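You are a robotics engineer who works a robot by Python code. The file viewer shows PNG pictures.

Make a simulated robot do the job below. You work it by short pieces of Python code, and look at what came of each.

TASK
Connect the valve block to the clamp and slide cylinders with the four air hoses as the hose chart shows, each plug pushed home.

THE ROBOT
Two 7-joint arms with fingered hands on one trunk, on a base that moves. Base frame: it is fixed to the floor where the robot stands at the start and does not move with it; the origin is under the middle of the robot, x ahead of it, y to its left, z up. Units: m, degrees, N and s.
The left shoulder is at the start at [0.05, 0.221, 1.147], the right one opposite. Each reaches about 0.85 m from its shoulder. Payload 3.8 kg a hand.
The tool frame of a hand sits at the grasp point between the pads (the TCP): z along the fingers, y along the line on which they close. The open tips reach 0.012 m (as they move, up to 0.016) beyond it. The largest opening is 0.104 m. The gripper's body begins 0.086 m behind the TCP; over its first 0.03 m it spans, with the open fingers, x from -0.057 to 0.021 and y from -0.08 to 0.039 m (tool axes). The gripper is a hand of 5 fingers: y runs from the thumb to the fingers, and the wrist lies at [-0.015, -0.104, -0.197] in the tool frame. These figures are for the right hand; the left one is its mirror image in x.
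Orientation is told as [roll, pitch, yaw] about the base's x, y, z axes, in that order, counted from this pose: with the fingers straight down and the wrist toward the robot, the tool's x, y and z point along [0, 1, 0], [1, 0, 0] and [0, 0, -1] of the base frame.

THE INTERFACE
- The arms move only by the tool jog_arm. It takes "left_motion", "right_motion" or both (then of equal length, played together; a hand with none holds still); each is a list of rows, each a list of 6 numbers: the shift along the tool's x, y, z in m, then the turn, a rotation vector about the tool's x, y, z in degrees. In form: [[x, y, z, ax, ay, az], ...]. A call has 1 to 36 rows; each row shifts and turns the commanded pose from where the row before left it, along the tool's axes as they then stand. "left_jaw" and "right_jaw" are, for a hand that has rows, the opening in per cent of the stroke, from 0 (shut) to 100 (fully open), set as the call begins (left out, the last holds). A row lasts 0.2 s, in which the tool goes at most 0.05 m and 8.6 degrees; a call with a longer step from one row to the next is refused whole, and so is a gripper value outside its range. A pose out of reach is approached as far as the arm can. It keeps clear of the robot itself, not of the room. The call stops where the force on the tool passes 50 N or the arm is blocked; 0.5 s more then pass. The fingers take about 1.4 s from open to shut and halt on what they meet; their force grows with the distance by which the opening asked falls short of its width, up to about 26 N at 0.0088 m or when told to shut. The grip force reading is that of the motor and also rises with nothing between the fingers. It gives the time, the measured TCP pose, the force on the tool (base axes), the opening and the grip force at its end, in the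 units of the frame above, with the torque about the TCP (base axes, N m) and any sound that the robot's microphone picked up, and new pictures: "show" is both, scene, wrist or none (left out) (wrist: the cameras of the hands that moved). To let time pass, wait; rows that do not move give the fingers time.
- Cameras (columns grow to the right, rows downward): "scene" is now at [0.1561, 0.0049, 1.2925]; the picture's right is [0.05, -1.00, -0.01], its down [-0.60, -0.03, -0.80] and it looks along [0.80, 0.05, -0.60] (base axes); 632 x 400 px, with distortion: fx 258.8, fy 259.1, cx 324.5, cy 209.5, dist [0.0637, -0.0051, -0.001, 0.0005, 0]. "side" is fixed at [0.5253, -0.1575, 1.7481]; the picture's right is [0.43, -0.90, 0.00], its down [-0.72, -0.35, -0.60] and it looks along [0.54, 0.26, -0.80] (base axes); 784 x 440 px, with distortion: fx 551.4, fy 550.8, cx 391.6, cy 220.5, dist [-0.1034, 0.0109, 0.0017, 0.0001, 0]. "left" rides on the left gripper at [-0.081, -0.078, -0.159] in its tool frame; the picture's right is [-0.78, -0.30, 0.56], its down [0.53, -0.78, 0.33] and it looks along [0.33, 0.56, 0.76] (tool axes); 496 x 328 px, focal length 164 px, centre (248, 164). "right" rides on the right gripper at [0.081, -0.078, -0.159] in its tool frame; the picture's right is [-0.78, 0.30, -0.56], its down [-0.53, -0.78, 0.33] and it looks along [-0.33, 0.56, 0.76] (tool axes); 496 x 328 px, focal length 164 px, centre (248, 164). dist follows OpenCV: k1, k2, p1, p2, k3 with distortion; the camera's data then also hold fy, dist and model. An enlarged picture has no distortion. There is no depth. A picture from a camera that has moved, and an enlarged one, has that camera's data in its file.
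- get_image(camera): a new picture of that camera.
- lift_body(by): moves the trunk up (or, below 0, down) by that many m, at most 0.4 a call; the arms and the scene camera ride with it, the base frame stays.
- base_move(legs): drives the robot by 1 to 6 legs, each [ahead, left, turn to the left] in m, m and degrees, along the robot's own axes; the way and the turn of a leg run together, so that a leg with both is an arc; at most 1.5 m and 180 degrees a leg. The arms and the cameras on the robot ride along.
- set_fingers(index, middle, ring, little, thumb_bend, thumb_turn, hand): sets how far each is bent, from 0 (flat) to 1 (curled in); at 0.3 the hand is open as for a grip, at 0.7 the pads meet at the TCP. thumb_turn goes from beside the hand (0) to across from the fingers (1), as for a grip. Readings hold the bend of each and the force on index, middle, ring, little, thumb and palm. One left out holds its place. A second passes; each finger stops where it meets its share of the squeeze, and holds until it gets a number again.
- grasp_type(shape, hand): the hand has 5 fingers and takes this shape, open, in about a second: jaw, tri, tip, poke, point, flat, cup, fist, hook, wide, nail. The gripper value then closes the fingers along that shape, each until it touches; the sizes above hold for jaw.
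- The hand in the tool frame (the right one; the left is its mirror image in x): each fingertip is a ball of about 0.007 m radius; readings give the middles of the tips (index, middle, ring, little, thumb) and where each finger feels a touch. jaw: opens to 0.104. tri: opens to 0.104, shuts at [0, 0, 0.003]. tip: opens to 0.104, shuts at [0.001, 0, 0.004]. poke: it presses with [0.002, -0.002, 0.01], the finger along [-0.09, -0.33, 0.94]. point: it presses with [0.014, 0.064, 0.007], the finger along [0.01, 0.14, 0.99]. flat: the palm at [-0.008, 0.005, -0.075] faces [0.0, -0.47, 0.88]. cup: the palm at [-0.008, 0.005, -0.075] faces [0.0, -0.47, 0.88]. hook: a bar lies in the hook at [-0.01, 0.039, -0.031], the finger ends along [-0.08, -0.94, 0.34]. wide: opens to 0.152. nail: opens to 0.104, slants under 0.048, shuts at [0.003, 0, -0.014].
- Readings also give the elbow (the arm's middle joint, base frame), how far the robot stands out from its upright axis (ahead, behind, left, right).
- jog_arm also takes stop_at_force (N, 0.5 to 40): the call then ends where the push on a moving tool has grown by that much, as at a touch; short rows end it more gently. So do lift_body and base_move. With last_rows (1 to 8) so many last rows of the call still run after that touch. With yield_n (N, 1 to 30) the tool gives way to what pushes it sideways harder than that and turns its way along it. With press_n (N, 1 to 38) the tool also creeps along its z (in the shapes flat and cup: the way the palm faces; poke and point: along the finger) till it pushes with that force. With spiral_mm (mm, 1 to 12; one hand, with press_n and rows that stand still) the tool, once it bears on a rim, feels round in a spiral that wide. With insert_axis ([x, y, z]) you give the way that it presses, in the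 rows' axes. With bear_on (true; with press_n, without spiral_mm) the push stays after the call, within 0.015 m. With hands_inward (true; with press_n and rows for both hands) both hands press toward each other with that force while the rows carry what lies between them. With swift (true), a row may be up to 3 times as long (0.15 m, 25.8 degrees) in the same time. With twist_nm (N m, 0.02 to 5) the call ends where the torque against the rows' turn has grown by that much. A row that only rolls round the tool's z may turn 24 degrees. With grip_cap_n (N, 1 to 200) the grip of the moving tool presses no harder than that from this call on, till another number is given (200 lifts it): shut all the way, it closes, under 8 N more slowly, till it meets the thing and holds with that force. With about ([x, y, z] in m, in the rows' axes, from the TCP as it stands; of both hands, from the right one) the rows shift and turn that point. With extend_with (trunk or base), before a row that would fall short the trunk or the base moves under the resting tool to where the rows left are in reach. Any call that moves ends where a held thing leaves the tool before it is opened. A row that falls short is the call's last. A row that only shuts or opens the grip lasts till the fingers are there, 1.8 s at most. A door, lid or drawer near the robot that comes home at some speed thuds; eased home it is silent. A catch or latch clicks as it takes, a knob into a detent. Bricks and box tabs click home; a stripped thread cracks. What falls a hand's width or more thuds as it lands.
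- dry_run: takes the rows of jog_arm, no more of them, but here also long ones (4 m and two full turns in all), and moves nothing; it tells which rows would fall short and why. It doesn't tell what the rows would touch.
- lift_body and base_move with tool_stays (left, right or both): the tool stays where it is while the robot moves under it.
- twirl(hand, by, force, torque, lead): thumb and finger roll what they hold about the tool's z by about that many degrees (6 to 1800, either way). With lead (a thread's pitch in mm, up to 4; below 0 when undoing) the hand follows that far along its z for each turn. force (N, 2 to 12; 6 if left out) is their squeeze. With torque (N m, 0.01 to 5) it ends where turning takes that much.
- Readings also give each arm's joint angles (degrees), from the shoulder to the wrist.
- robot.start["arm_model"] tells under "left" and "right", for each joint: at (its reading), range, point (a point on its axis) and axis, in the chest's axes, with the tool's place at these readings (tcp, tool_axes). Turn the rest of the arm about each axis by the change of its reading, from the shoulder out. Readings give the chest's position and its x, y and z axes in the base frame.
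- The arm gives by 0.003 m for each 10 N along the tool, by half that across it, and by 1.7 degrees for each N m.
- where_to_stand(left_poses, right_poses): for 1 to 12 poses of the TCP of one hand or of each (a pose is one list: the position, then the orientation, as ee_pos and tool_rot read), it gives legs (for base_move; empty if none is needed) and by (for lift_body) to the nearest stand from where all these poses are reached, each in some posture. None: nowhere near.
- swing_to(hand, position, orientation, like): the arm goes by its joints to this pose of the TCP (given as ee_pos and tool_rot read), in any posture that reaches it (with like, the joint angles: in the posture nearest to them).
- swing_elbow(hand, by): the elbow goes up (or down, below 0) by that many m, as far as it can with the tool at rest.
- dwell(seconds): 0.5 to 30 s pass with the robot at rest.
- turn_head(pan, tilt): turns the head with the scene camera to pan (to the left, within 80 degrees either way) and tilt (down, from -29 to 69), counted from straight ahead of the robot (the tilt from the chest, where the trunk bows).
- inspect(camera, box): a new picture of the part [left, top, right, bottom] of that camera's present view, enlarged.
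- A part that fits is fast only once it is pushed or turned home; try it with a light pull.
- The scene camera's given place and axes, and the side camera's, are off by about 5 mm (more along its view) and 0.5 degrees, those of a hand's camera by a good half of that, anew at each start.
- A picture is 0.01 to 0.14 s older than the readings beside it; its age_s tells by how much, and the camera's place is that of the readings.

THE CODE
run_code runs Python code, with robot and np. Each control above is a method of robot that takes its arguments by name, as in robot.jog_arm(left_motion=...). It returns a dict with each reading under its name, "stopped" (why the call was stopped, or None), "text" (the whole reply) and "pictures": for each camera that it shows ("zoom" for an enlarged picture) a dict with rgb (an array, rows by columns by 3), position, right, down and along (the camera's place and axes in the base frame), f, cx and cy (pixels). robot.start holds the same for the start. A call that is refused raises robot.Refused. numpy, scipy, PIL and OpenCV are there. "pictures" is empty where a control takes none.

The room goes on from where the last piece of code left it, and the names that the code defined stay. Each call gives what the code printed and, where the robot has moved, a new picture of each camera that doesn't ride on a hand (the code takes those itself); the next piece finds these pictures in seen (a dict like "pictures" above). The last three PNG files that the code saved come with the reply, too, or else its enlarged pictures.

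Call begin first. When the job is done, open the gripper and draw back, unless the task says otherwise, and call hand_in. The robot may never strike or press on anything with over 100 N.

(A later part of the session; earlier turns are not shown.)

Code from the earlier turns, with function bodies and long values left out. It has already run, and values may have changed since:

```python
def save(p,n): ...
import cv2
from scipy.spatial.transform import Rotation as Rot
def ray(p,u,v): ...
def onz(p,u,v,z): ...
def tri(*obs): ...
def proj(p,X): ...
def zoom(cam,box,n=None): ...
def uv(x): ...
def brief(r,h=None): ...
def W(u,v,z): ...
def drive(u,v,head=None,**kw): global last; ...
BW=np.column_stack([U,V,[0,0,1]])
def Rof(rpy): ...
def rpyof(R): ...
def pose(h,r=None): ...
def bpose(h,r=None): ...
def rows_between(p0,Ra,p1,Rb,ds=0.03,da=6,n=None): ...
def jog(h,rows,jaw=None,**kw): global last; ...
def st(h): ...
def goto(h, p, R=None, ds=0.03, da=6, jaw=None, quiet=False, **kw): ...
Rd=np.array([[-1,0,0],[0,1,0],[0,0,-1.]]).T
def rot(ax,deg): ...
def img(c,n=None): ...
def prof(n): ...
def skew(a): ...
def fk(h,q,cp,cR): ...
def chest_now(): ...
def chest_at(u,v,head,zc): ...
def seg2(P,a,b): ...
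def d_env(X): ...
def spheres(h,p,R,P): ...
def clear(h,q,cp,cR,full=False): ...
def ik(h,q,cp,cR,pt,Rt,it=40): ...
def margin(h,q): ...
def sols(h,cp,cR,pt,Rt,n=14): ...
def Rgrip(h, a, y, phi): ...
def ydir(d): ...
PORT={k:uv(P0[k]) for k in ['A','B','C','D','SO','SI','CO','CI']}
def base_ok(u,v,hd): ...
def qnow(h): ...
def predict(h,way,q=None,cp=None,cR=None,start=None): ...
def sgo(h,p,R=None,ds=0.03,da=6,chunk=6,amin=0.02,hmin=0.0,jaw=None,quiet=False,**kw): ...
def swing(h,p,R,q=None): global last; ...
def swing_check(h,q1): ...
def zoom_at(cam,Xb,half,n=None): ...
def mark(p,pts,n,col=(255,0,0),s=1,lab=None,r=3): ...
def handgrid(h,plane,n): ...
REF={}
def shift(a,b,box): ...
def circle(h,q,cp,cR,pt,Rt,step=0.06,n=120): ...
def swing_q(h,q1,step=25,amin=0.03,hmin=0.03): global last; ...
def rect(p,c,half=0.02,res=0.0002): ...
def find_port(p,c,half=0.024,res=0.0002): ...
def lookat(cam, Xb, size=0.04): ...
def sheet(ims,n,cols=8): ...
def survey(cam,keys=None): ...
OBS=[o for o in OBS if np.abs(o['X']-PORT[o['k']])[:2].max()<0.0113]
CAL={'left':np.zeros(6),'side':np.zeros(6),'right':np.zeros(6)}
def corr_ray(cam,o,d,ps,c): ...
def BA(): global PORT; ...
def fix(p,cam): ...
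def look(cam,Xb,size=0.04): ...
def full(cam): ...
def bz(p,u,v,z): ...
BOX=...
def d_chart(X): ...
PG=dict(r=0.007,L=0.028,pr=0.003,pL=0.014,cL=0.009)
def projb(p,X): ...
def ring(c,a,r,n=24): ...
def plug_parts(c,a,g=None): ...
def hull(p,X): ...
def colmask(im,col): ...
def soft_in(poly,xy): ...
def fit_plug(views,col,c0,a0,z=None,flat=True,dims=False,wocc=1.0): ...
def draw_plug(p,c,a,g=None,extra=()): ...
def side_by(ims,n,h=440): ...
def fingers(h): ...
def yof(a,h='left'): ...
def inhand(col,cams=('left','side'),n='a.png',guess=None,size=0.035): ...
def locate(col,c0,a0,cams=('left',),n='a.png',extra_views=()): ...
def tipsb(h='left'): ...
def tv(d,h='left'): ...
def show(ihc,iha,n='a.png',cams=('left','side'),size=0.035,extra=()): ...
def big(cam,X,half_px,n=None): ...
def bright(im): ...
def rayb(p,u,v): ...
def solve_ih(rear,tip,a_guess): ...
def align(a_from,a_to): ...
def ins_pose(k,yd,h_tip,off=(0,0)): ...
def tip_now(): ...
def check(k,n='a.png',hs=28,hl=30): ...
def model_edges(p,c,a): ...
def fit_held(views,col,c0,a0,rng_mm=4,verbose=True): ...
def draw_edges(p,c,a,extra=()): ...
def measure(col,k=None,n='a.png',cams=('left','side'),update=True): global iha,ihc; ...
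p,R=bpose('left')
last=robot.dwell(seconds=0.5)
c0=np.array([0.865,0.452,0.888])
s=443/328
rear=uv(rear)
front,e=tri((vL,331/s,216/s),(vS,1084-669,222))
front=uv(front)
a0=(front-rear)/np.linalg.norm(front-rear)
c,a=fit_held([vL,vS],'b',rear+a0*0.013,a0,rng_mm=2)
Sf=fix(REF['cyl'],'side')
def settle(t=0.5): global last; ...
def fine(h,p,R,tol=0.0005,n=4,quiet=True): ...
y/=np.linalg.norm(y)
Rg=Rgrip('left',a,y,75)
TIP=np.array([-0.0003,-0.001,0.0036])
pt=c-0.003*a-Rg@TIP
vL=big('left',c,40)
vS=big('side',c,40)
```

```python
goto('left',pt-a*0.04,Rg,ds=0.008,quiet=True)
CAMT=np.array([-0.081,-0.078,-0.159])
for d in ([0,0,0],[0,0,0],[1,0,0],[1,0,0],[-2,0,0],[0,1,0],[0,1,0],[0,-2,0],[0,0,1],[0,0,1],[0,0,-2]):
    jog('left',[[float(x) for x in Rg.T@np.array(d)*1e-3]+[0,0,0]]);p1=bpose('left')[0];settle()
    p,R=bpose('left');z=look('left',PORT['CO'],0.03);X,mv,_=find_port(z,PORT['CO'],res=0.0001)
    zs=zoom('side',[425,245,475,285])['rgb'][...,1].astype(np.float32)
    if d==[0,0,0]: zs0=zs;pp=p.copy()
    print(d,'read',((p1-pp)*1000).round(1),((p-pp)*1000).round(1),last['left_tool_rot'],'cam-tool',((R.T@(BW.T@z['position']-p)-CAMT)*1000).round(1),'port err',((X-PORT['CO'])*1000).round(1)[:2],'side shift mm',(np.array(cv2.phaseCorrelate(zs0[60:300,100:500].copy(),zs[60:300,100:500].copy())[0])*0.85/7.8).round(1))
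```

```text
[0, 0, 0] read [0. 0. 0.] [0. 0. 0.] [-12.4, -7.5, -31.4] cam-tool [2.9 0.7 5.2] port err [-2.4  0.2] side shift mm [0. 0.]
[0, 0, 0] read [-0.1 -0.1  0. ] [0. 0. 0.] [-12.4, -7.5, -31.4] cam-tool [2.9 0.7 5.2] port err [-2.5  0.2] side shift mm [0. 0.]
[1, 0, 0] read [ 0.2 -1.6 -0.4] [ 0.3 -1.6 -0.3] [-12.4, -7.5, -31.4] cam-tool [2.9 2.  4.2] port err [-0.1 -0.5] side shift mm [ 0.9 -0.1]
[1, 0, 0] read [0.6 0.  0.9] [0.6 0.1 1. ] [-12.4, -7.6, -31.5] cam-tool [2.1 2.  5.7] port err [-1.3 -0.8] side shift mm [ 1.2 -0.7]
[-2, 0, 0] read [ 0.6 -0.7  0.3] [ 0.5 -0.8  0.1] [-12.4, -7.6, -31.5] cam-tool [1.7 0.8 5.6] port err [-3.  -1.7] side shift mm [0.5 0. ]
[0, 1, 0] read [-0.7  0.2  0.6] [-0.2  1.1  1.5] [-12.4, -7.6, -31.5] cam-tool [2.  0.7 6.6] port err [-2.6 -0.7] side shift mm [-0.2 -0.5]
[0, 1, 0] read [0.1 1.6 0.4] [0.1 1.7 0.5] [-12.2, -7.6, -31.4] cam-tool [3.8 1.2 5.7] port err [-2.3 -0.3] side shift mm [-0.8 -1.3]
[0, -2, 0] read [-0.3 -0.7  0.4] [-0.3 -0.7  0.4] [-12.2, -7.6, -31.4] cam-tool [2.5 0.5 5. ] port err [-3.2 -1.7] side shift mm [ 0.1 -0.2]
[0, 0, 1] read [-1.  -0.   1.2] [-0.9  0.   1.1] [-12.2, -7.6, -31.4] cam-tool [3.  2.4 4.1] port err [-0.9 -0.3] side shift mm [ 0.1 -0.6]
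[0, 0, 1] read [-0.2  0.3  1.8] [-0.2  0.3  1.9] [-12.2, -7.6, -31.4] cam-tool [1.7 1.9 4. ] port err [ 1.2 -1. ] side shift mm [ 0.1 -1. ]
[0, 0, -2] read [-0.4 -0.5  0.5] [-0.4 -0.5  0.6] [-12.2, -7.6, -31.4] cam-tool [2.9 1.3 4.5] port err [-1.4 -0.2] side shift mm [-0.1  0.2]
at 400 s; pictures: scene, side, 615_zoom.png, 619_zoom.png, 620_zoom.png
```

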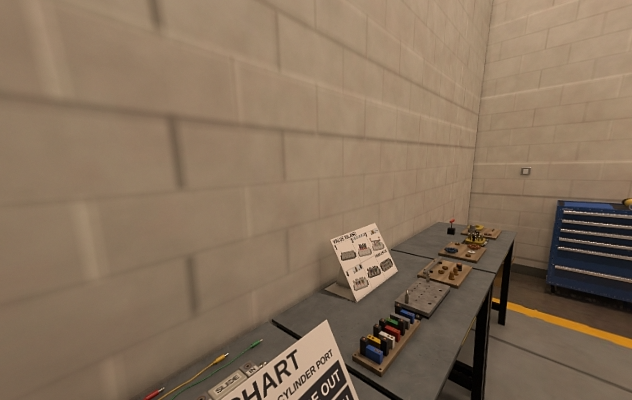

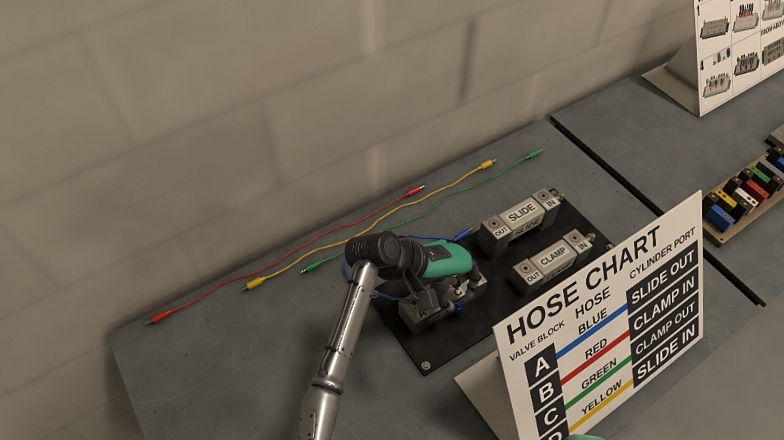

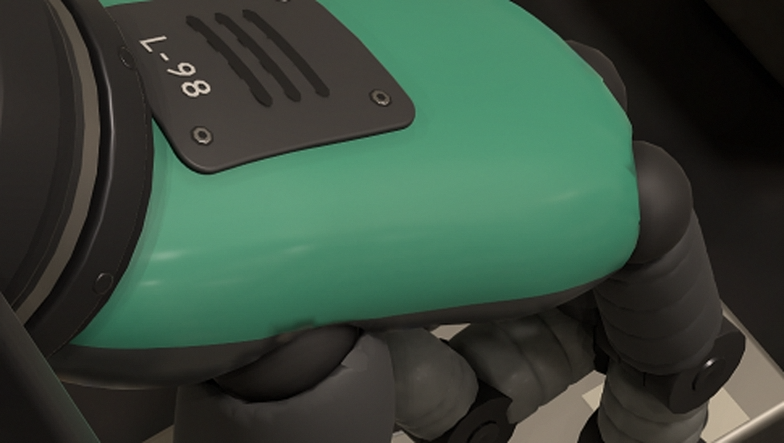

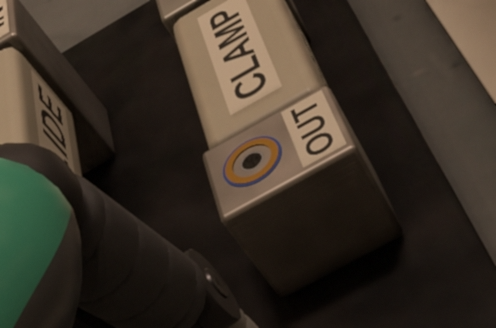

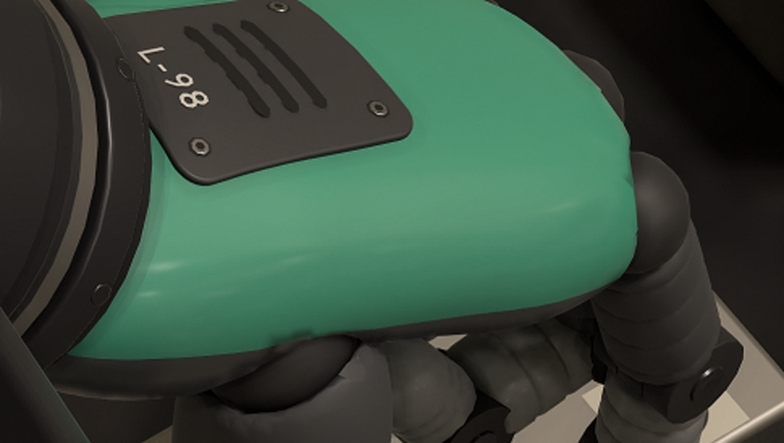

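```python
EST={}
def raw_b(h,r=None):
    p,R=pose(h,r);return BW.T@p,BW.T@R
def bpose(h,r=None):
    p,R=raw_b(h,r)
    if r is None and h in EST and np.linalg.norm(EST[h][0]-p)<0.004: return EST[h][0].copy(),R
    return p,R
def jog(h,rows,jaw=None,**kw):
    global last
    p,R=bpose(h);var=EST[h][1] if h in EST and np.linalg.norm(EST[h][0]-p)<1e-9 else 0.7**2;prev=raw_b(h)[0]
    a={h+'_motion':rows}
    if jaw is not None: a[h+'_jaw']=jaw
    last=robot.jog_arm(**a,**kw)
    if last['stopped']: print('STOPPED:',last['stopped'][:110])
    dist=0;ang=0
    for r_ in rows:
        p=p+R@np.array(r_[:3]);R=R@Rot.from_rotvec(np.radians(r_[3:])).as_matrix();dist+=np.linalg.norm(r_[:3]);ang+=np.linalg.norm(r_[3:])
    m=raw_b(h)[0]
    if last['stopped'] or 'press_n' in kw or np.linalg.norm(m-p)>0.0035: EST[h]=(m,0.7**2)
    elif dist==0 and ang==0 and np.linalg.norm(m-prev)<0.0004: EST[h]=(p,var)
    else:
        var+=0.2**2+(dist*1000*0.012)**2+(ang*0.03)**2;K=var/(var+0.7**2);EST[h]=(p+K*(m-p),var*(1-K))
    return last
uniq={tuple(np.round(o['o'],4)):o for o in OBS if o['cam']=='left'}
m1=np.mean([o['pose'][1].T@(o['o']-o['pose'][0]) for o in uniq.values()],0)+CAL['left'][:3];print((m1-CAMT)*1000)
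MOUNT=(m1+CAMT+np.array([2.6,1.3,5.1])*1e-3)/2
def fix(p,cam):
    c=CAL[cam];Rc=Rot.from_rotvec(c[3:]).as_matrix();q=dict(p)
    if cam=='side': M=BW@Rc@BW.T;dt=BW@c[:3]
    else: R=pose(cam)[1];M=R@Rc@R.T;dt=R@c[:3];q['tool']=bpose(cam)
    q['position']=np.array(p['position'])+dt
    if cam=='left': pb,Rb=bpose(cam);q['position']=BW@(pb+Rb@MOUNT)
    for k in('right','down','along'):q[k]=M@np.array(p[k])
    return q
def fine(h,p,R,n=3):
    for i in range(n): goto(h,p,R,quiet=True)
def rel(d,h='left',ds=0.002,**kw):
    d=np.array(d,float);n=max(1,int(np.ceil(np.linalg.norm(d)/ds)));return jog(h,[tv(d/n,h)+[0,0,0]]*n,**kw)
for d in (0.028,0.020,0.012,0.006,0): 
    goto('left',pt-a*d,Rg,ds=0.004,quiet=True);print(((bpose('left')[0]-(pt-a*d))*1000).round(1),last['left_ft_force'],last['left_finger forces'])
vL=big('left',c,40);vS=big('side',c,40)
side_by([draw_edges(v,c,a,tipsb()) for v in(vL,vS)],'a.png',443);print(tipsb())
```

```text
[2.9476 1.6244 4.2481]
[ 0.7  0.6 -0.3] [-0.4, 0.6, -1.2] [0.0, 0.0, 0.0, 0.0, 0.1, 0.0]
[-0.3 -0.5  0.2] [-0.2, -0.1, -0.5] [0.1, 0.1, 0.0, 0.1, 0.0, 0.1]
[-0.2  0.  -0.2] [-1.0, -0.2, -0.1] [0.0, 0.0, 0.0, 0.0, 0.1, 0.1]
[ 0.2 -0.3  0.3] [1.1, 0.1, -0.2] [0.0, 0.0, 0.1, 0.1, 0.0, 0.1]
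[-0.1 -0.2  0.2] [-0.5, 0.2, -0.2] [0.0, 0.1, 0.0, 0.0, 0.1, 0.0]
(array([0.8908, 0.4542, 0.8947]), array([0.8514, 0.4549, 0.8906]))
at 408 s; pictures: scene, side, a.png
```

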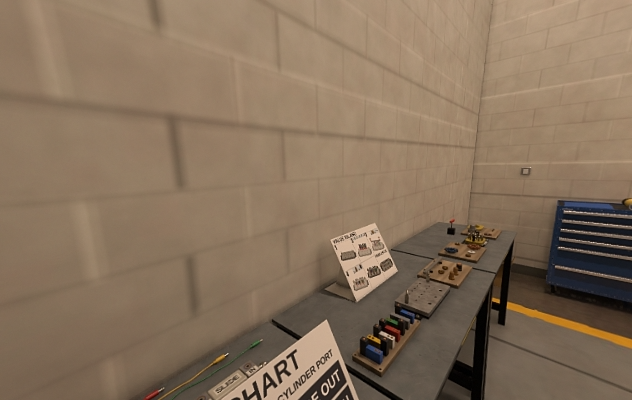

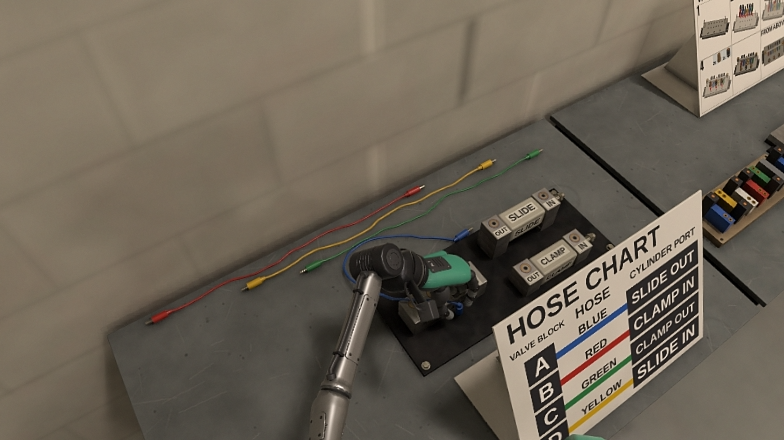

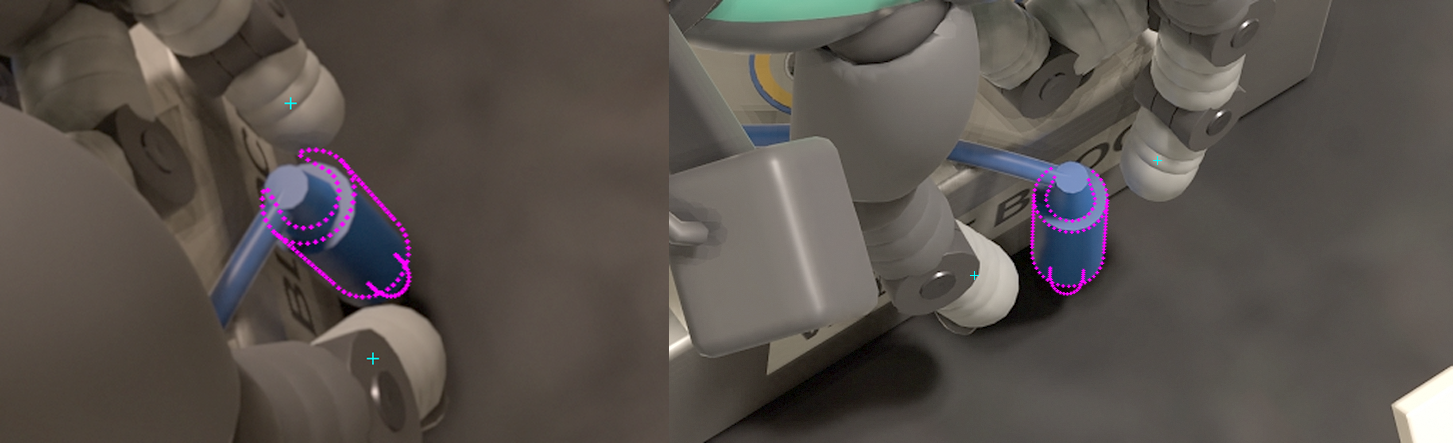

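```python
p,R=bpose('left');ihc,iha=R.T@(c-p),R.T@a;print(ihc,iha)
r=jog('left',[[0]*6]*3,0,grip_cap_n=8);fingers('left')
r=jog('left',[[0]*6]*3);fingers('left')
vL=big('left',c,40);vS=big('side',c,40)
side_by([draw_edges(v,c,a,tipsb()) for v in(vL,vS)],'a.png',443)
rel([0,-0.004,0.06],ds=0.006);fingers('left')
pi_,Ri=ins_pose('A',-75,0.012)
print(predict('left',[(pi_+[0,0,0.01],Ri),(pi_-[0,0,0.026],Ri)]))
sgo('left',pi_+[0,0,0.008],Ri,ds=0.01,da=3);fine('left',pi_,Ri);settle();fingers('left')
vL,vS=check('A','b.png')
```

```text
[ 0.0008 -0.0009  0.0066] [ 0.2609 -0.0023  0.9654]
left open 0.0081 grip 8.6 tips [-0.0007, 0.0096, 0.0044] [-0.0002, -0.0131, 0.0028] ff [6.8, 0.1, 0.1, 0.0, 6.9, 0.0] F [0.2 0.2 0. ]
left open 0.0086 grip 7.9 tips [-0.0007, 0.0096, 0.0044] [-0.0002, -0.0131, 0.0028] ff [6.9, 0.0, 0.1, 0.0, 7.3, 0.1] F [ 0.1  0.2 -0.1]
left open 0.0086 grip 7.5 tips [-0.0007, 0.0096, 0.0044] [-0.0002, -0.0131, 0.0028] ff [7.0, 0.0, 0.0, 0.1, 7.3, 0.1] F [ 0.4  0.  -0.8]
{'ok': True, 'hand': (0.042, 'valve', 8), 'arm': (0.123, 'chart', 26), 'margin': 40.8, 'q': array([-24.,  45.,  36.,  93.,  82., -70., -33.])}
left t 418.7 p [0.8085 0.5013 0.9571] x [-0.25  0.93 -0.26] y [0.97 0.26 0.  ] z [ 0.07 -0.25 -0.97] F [ 0.4 -0.5  0.1] open 0.0086 g 8.9 elb [0.484 0.282 1.115] q [-24.8, 45.9, 40.1, 96.3, 82.8, -73.6, -29.6]
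   err 0.0011 0.4 [(0.075, 'valve', 8), (0.163, 'valve', 26)]
left open 0.0086 grip 8.0 tips [-0.0007, 0.0096, 0.0044] [-0.0002, -0.0131, 0.0028] ff [7.0, 0.1, 0.0, 0.1, 7.3, 0.1] F [ 0.  -0.2  0.5]
tip-port mm [ 0.2 -0.2 12.3] axis [ 0.002 -0.001 -1.   ]
at 421 s; pictures: scene, side, a.png, b.png
```

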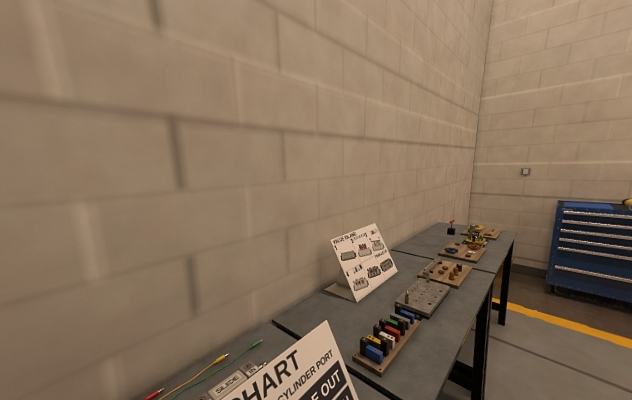

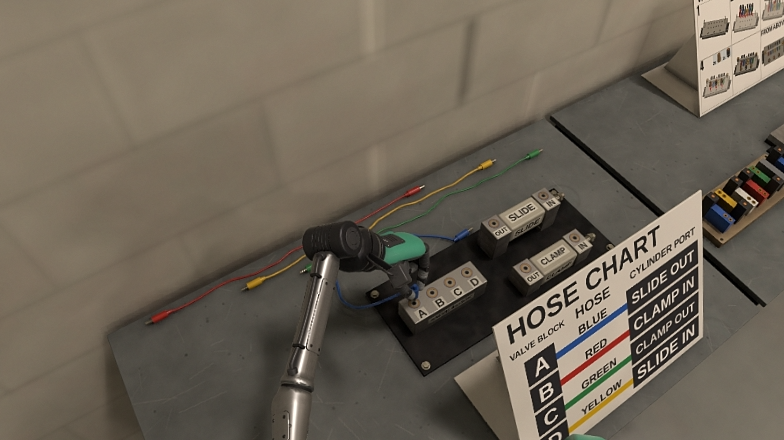

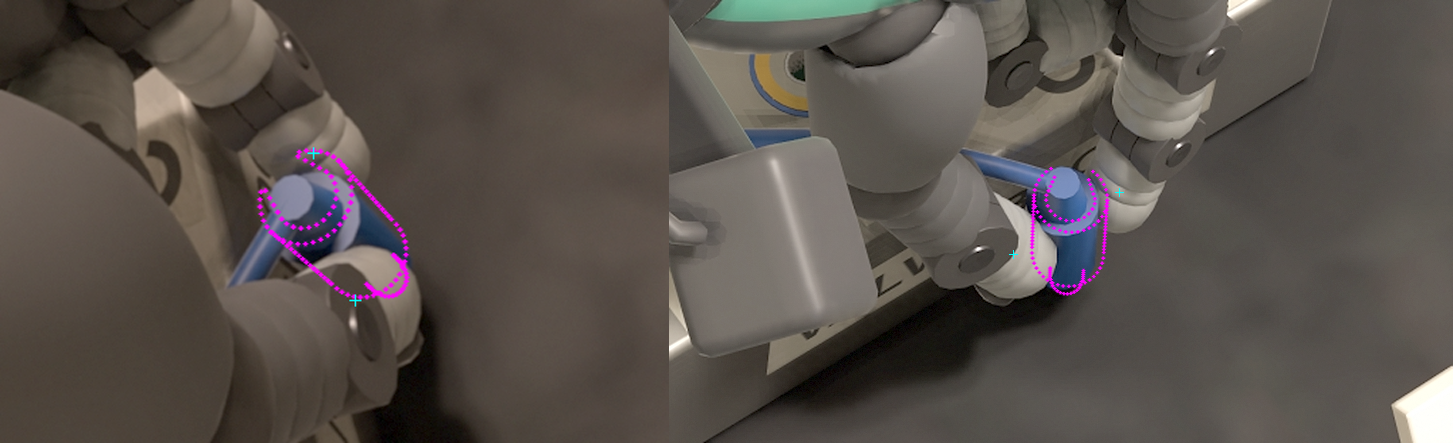

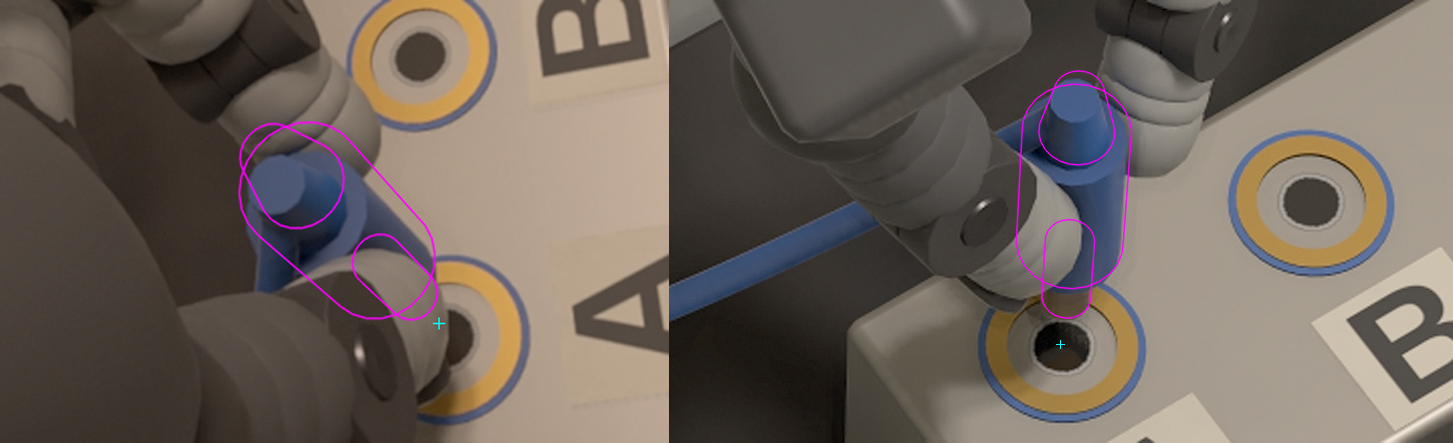

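```python
def cam_offset(keys,cam='left'):
    A=np.eye(3)/0.001**2;b=np.zeros(3);o_=[]
    for k in keys:
        z=look(cam,PORT[k],0.03)
        if z is None: continue
        X,mv,_=find_port(z,PORT[k],half=0.019,res=0.0001)
        o_.append((k,round(mv,2),((X-PORT[k])[:2]*1000).round(1).tolist()))
        if mv<0.72: continue
        o=BW.T@z['position'];d=X-o;dist=np.linalg.norm(d);d/=dist;M=np.eye(3)-np.outer(d,d)
        w=1/(0.00015**2+(0.002*np.linalg.norm(PORT[k]-bpose(cam)[0]))**2);A+=w*M;b+=w*M@(PORT[k]-X)
    dt=np.linalg.solve(A,b);print('  cam off',(dt*1000).round(1),o_);return dt
FREE=set(PORT)
def measure(col,k=None,n='a.png',cams=('left','side'),update=True,rng_mm=3):
    global ihc,iha
    if k:
        near=sorted(FREE,key=lambda j:np.linalg.norm(PORT[j]-PORT[k]))[:4]
        dt=cam_offset(near);EST['left']=(bpose('left')[0]+dt,0.3**2)
    p,R=bpose('left');c1,a1=p+R@ihc,R@iha
    vs=[big(cm,c1+(a1*0.006 if cm!='left' else 0),{'left':30,'side':28,'right':30}[cm]) for cm in cams]
    c1,a1=fit_held(vs,col,c1,a1,rng_mm)
    if update: ihc,iha=R.T@(c1-p),R.T@a1
    side_by([draw_edges(v,c1,a1,[PORT[k]] if k else []) for v in vs],n,443)
    print('in hand',R.T@(c1-p),R.T@a1,'axis',a1.round(3))
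    if k:print('tip-port mm',((c1+a1*(PG['L']/2+PG['pL'])-PORT[k])*1000).round(1))
    return vs
vs=measure('b','A')
```

```text
cam off [1.3 0.3 0.8] [('A', 0.62, [-1.8, -0.6]), ('B', 0.91, [-1.7, -0.5]), ('C', 0.9, [-1.9, -0.5]), ('D', 0.89, [-1.9, -0.5])]
[(np.float64(1.01), [-0.6, 1.3, -5.2, 0.0, 0.2]), (np.float64(1.01), [-0.6, 1.3, -5.2, 0.0, 0.2]), (np.float64(1.01), [-0.6, 1.3, -5.2, 0.0, 0.2])]
in hand [ 0.0036 -0.0012  0.0113] [0.2582 0.009  0.9661] axis [ 0.013 -0.001 -1.   ]
tip-port mm [1.2 1.4 7.8]
at 424 s; pictures: a.png
```

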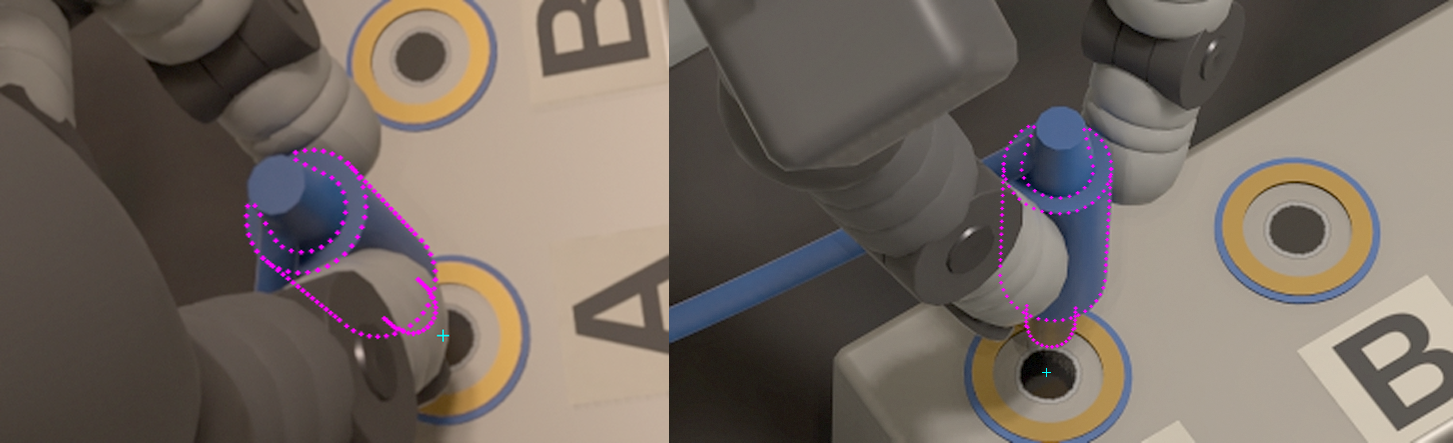

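```python
ihc=ihc+bpose('left')[1].T@np.array([-0.34,-0.44,1])*0.002
print((tip_now()[0]-PORT['A'])*1000)
def align_over(k,h):
    t,a_=tip_now();rel(PORT[k]+[0,0,h]-t)
def sideview(k,hs=22):
    p,R=bpose('left');c1,a1=p+R@ihc,R@iha
    v=big('side',PORT[k]+[0,0,0.015],hs);return draw_edges(v,c1,a1,[PORT[k]])
align_over('A',0.004);settle();ims=[sideview('A')]
for i in range(2):
    r=rel([0,0,-0.004],ds=0.0008,stop_at_force=2.5);settle();fingers('left');print((tip_now()[0]-PORT['A'])*1000);ims.append(sideview('A'))
    if r['stopped']:break
side_by([i[:,150:650] for i in ims],'a.png')
```

```text
[0.4867 0.5615 9.8187]
left open 0.0086 grip 8.2 tips [-0.0007, 0.0096, 0.0044] [-0.0002, -0.0131, 0.0028] ff [7.0, 0.0, 0.1, 0.0, 7.3, 0.0] F [ 0.1  0.1 -0.7]
[-0.3435  0.2744 -0.3404]
STOPPED: stopped in row 5 (left hand): the force on the tool changed by as much as was asked; the commanded pose now li
left open 0.0087 grip 8.2 tips [-0.0007, 0.0096, 0.0044] [-0.0002, -0.0131, 0.0028] ff [7.2, 0.0, 0.1, 0.1, 7.6, 0.1] F [-0.9  0.6  0.4]
[-1.0824  0.1931 -4.2805]
at 432 s; pictures: scene, side, a.png
```

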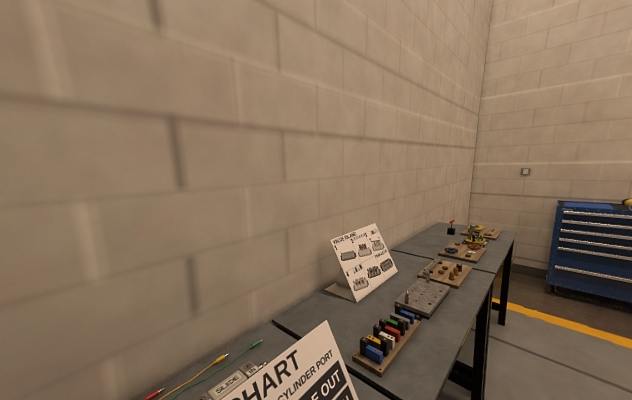

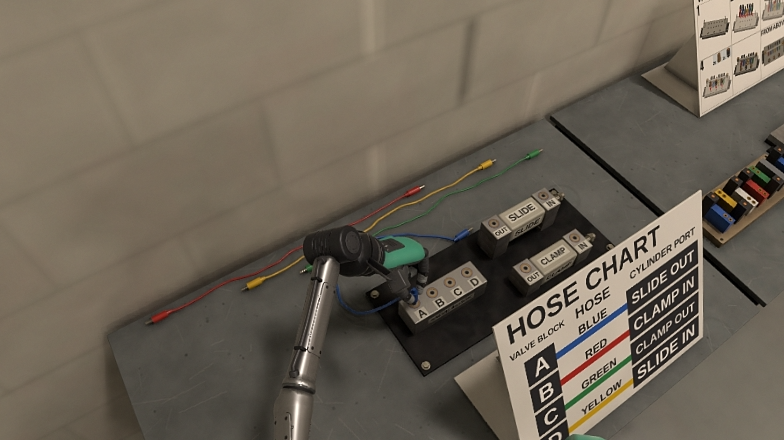

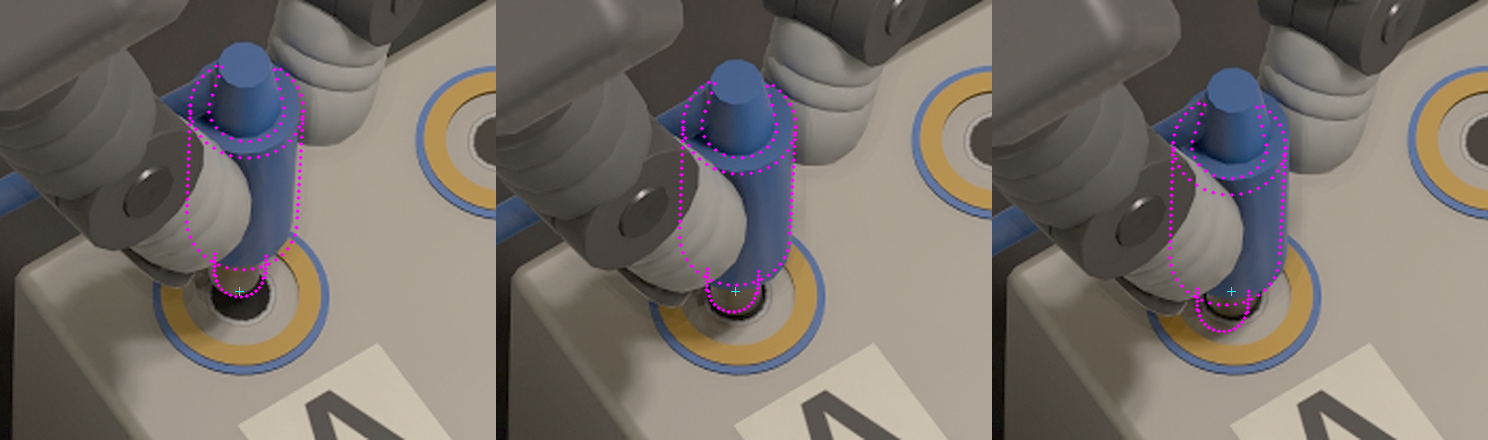

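```python
ims=[]
for i in range(3):
    r=rel([0,0,-0.004],ds=0.001,stop_at_force=7);print([l for l in r['text'].split('\n') if 'sound' in l.lower() or 'click' in l.lower()]);settle();fingers('left');print((tip_now()[0]-PORT['A'])*1000);ims.append(sideview('A'))
    if r['stopped']:break
side_by([i[:,150:650] for i in ims],'a.png')
```

```text
[]
left open 0.0088 grip 7.7 tips [-0.0007, 0.0096, 0.0044] [-0.0002, -0.0131, 0.0028] ff [7.6, 0.1, 0.1, 0.1, 8.3, 0.0] F [-0.4 -0.3  4.5]
[-0.7276  0.6302 -6.9296]
[]
left open 0.0089 grip 7.9 tips [-0.0007, 0.0096, 0.0044] [-0.0011, -0.0136, 0.0031] ff [7.9, 0.0, 0.0, 0.0, 8.5, 0.1] F [ 0.6 -0.4  5.6]
[ -0.8197   0.8025 -10.1198]
[]
left open 0.0087 grip 7.9 tips [-0.0009, 0.0092, 0.0038] [-0.0011, -0.0136, 0.0031] ff [8.7, 0.0, 0.2, 0.1, 9.1, 0.0] F [ 0.1 -1.2  9.6]
[ -0.7897   1.0289 -13.1288]
at 440 s; pictures: scene, side, a.png
```

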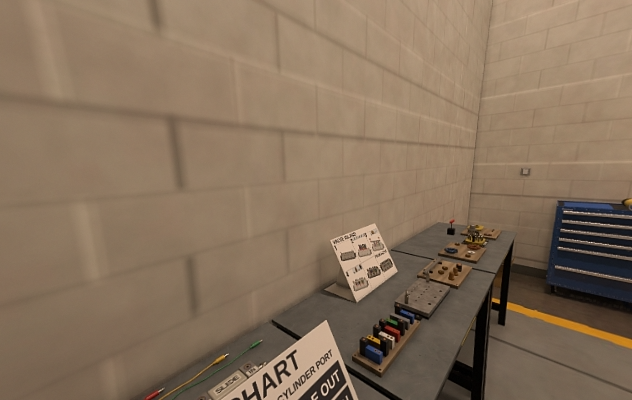

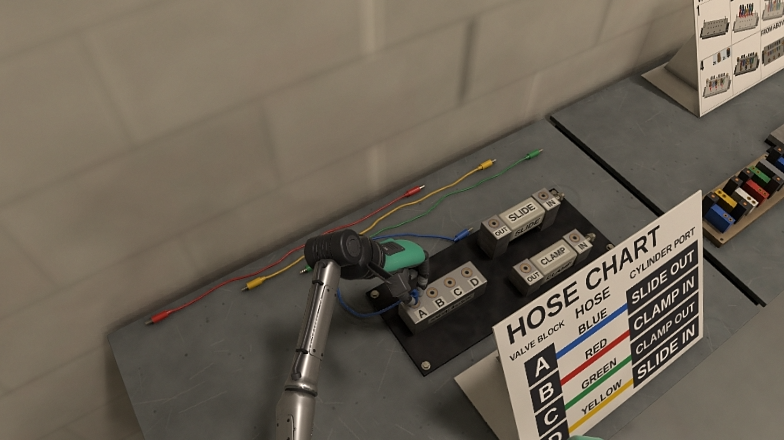

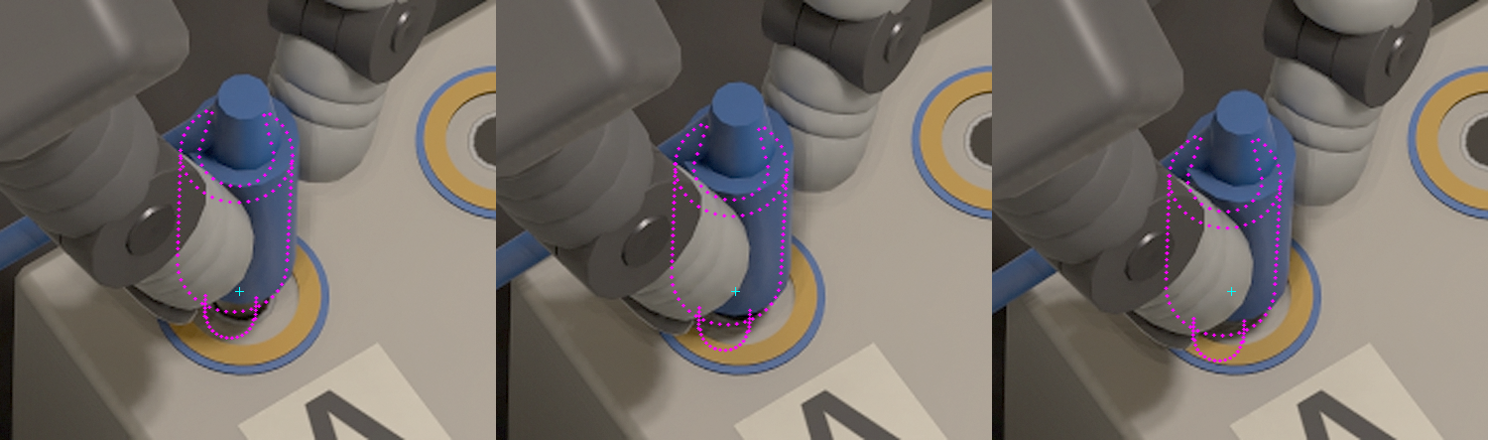

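```python
r=jog('left',[[0]*6]*4,0,grip_cap_n=18);fingers('left')
ims=[]
for i in range(3):
    r=rel([0,0,-0.003],ds=0.001,stop_at_force=10);print([l for l in r['text'].split('\n') if 'sound' in l.lower() or 'click' in l.lower()]);settle();fingers('left');print((tip_now()[0]-PORT['A'])*1000,tipsb()[0][2]-PORT['A'][2]);ims.append(sideview('A'))
    if r['stopped'] or last['left_ft_force'][2]>20:break
side_by([i[:,150:650] for i in ims],'a.png')
```

```text
left open 0.008 grip 18.6 tips [-0.0031, 0.0088, 0.0039] [-0.0014, -0.0122, 0.0034] ff [16.4, 0.0, 0.1, 0.0, 17.7, 0.1] F [-0.  -0.9  8. ]
[]
left open 0.008 grip 17.8 tips [-0.0031, 0.0088, 0.0039] [-0.0014, -0.0122, 0.0034] ff [17.2, 0.0, 0.0, 0.1, 18.7, 0.0] F [-0.  -1.3 12.9]
[ -0.2952   1.0681 -14.8994] 0.018914029136862354
[]
left open 0.008 grip 18.1 tips [-0.0031, 0.0088, 0.0039] [-0.0014, -0.0122, 0.0034] ff [17.3, 0.0, 0.0, 0.1, 18.5, 0.0] F [-1.3 -1.9 10.4]
[ -0.3308   0.6231 -17.6857] 0.016109661392764596
[]
left open 0.008 grip 17.7 tips [-0.0031, 0.0088, 0.0039] [-0.0014, -0.0122, 0.0034] ff [17.6, 0.0, 0.1, 0.1, 20.3, 0.1] F [-1.1 -2.2 15.1]
[ -0.1765  -0.7944 -17.4921] 0.016321284465056207
at 448 s; pictures: scene, side, a.png
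```

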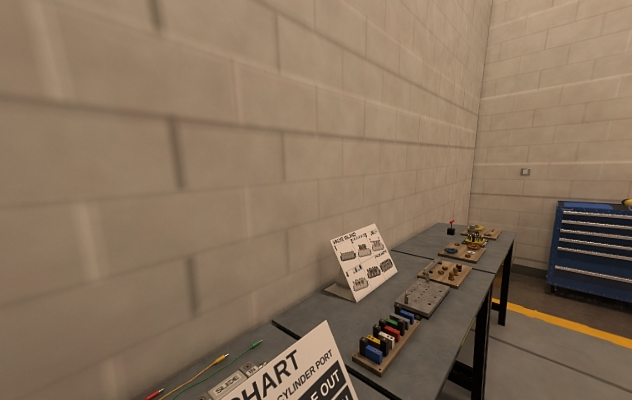

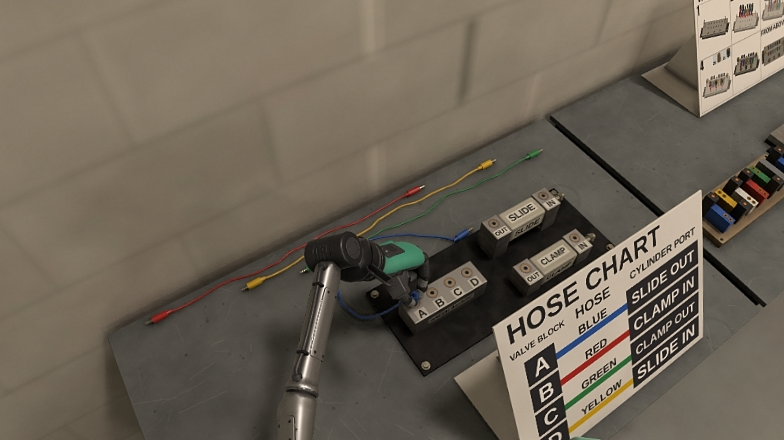

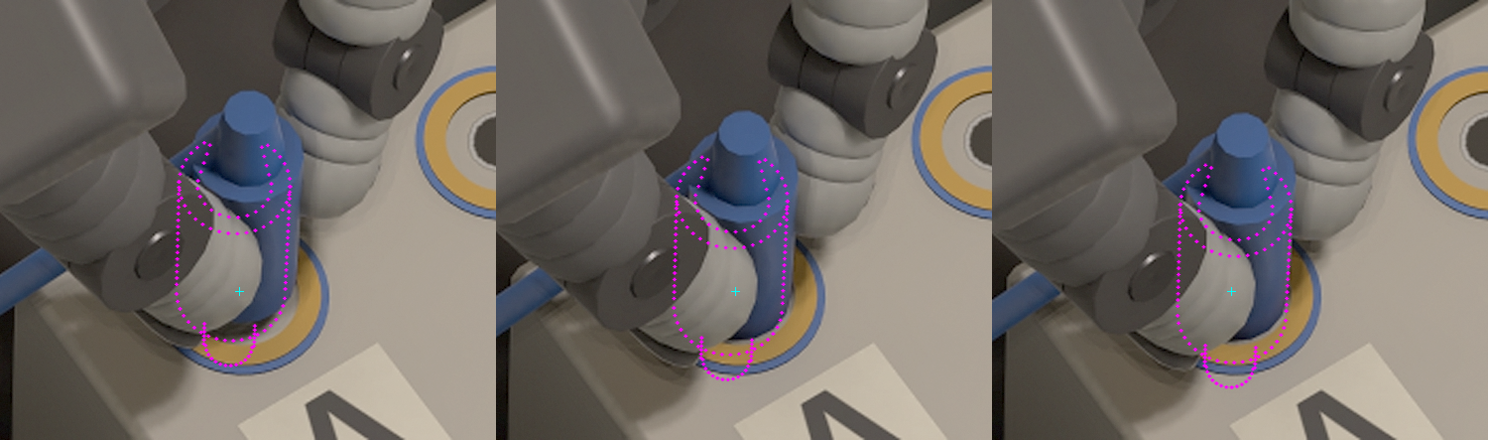

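```python
KNOWN=set(last.keys())
def extra():
    e={k:v for k,v in last.items() if k not in KNOWN and 'turn about' not in k}
    if e:print('EXTRA',e)
ims=[]
r=rel([0,0,-0.003],ds=0.001,stop_at_force=10);extra();settle();fingers('left');ims.append(sideview('A'))
for i in range(6):
    r=rel([0,0,0.002],ds=0.001);settle();fz=last['left_ft_force'][2];print('pull',fz)
    if fz<-2.5:break
ims.append(sideview('A'))
rel([0,0,-0.001]);jog('left',[[0]*6]*3,24);fingers('left');ims.append(sideview('A'))
side_by([i[:,150:650] for i in ims],'a.png')
```

```text
left open 0.008 grip 18.5 tips [-0.003, 0.0082, 0.004] [-0.0017, -0.0125, 0.0034] ff [18.1, 0.1, 0.0, 0.1, 21.6, 0.0] F [-3.1 -2.4 19.9]
pull 17.3
pull 13.8
pull 9.3
pull 6.0
pull 5.0
pull 1.3
left open 0.0274 grip 0.0 tips [-0.001, 0.0202, 0.0039] [0.0015, -0.0219, 0.0025] ff [0.0, 0.0, 0.0, 0.0, 0.0, 0.0] F [ 0.4 -0.3  0.2]
at 461 s; pictures: scene, side, a.png
```

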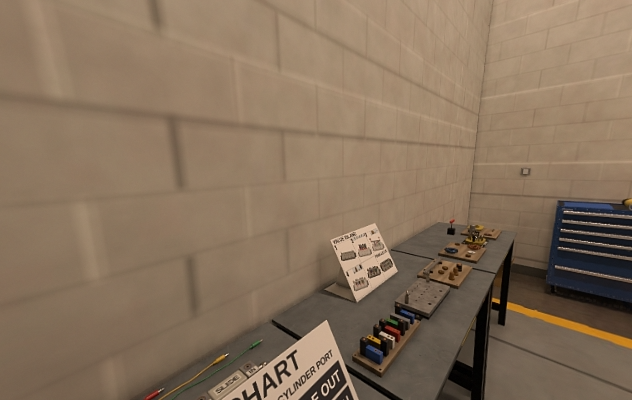

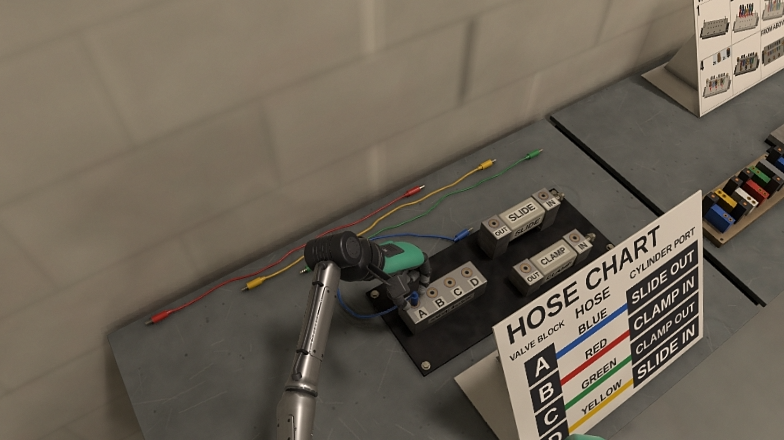

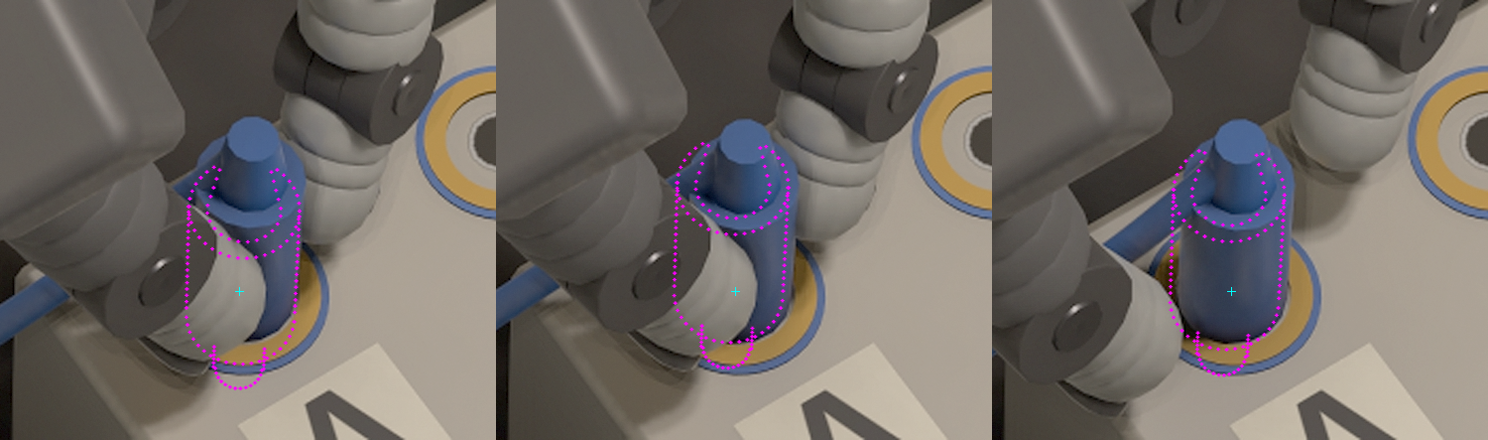

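```python
def seat(k,col,cam='side',hs=22):
    v=big(cam,PORT[k]+[0,0,0.015],hs if cam=='side' else 30);dn=np.array([0,0,-1.])
    sc=v['f']/((BW@PORT[k]-v['position'])@v['along'])*1e-3
    B=cv2.GaussianBlur((v['rgb']/255.).astype(np.float32)**0.6,(0,0),max(0.8,0.15*sc));gx=cv2.Sobel(B,cv2.CV_32F,1,0)/8*sc*0.15;gy=cv2.Sobel(B,cv2.CV_32F,0,1)/8*sc*0.15
    best=[]
    for gap in np.arange(-3,13,0.2):
        for du in np.arange(-0.6,0.61,0.3):
            o=BW.T@v['position'];side=np.cross(dn,PORT[k]-o);side/=np.linalg.norm(side)
            c=PORT[k]+[0,0,gap*1e-3+PG['L']/2]+side*du*1e-3;q,n,wt=model_edges(v,c,dn);wt=wt.copy();wt[66:80]=0;q=q.astype(np.float32)[None]
            a_=cv2.remap(gx,q[...,0],q[...,1],1)[0];b_=cv2.remap(gy,q[...,0],q[...,1],1)[0]
            gn=np.linalg.norm(a_*n[:,:1]+b_*n[:,1:],axis=1);gt=np.linalg.norm(a_*n[:,1:]-b_*n[:,:1],axis=1)
            best.append((np.sum(wt*np.tanh((gn-gt)/0.02))/wt.sum(),gap,c))
    s,gap,c=max(best,key=lambda b:b[0]);print('seat',k,'gap mm',round(gap,1),'score',round(s,2))
    return gap,draw_edges(v,c,dn)
g0,i0=seat('A','b')
r=jog('left',[[0]*6]*3,0,grip_cap_n=10)
for i in range(6):
    r=rel([0,0,0.0015],ds=0.001);settle();fz=last['left_ft_force'][2];print('pull',fz)
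    if fz<-2.8:break
g1,i1=seat('A','b')
rel([0,0,-0.0015*(i+1)-0.005],ds=0.0015);settle();fingers('left');rel([0,0,0.005])
jog('left',[[0]*6]*3,24);g2,i2=seat('A','b')
side_by([i[:,150:650] for i in(i0,i1,i2)],'a.png')
rel([0,0,0.07],ds=0.008);st('left');FREE.discard('A')
sgo('left',[0.72,0.5,1.06],rot('z',-40)@Rd)
```

```text
seat A gap mm 0.2 score 0.59
pull -1.6
pull -4.8
seat A gap mm -1.6 score 0.54
left open 0.0068 grip 10.3 tips [-0.0012, 0.009, 0.0036] [0.0007, -0.0131, 0.0027] ff [11.4, 0.1, 0.0, 0.0, 10.5, 0.0] F [1.3 1.  7.3]
seat A gap mm -1.6 score 0.58
left t 476.5 p [0.8083 0.5011 0.9941] x [-0.25  0.93 -0.26] y [0.97 0.26 0.  ] z [ 0.07 -0.25 -0.96] F [ 0.1 -0.6 -0.8] open 0.0275 g 0.1 elb [0.487 0.287 1.12 ] q [-24.9, 47.1, 44.0, 99.3, 83.8, -77.7, -26.2]
left t 478.9 p [0.72   0.4988 1.0609] x [-0.77  0.64  0.  ] y [0.64 0.77 0.  ] z [-0.  0. -1.] F [-0.5 -0.1 -0.3] open 0.0274 g 0.0 elb [0.43  0.217 1.119] q [-40.0, 34.6, 64.8, 129.0, 55.6, -81.4, 8.8]
   err 0.0015 0.2 [(0.1, 'chart', 0), (0.155, 'chart', 26)]
at 479 s; pictures: scene, side, a.png
```

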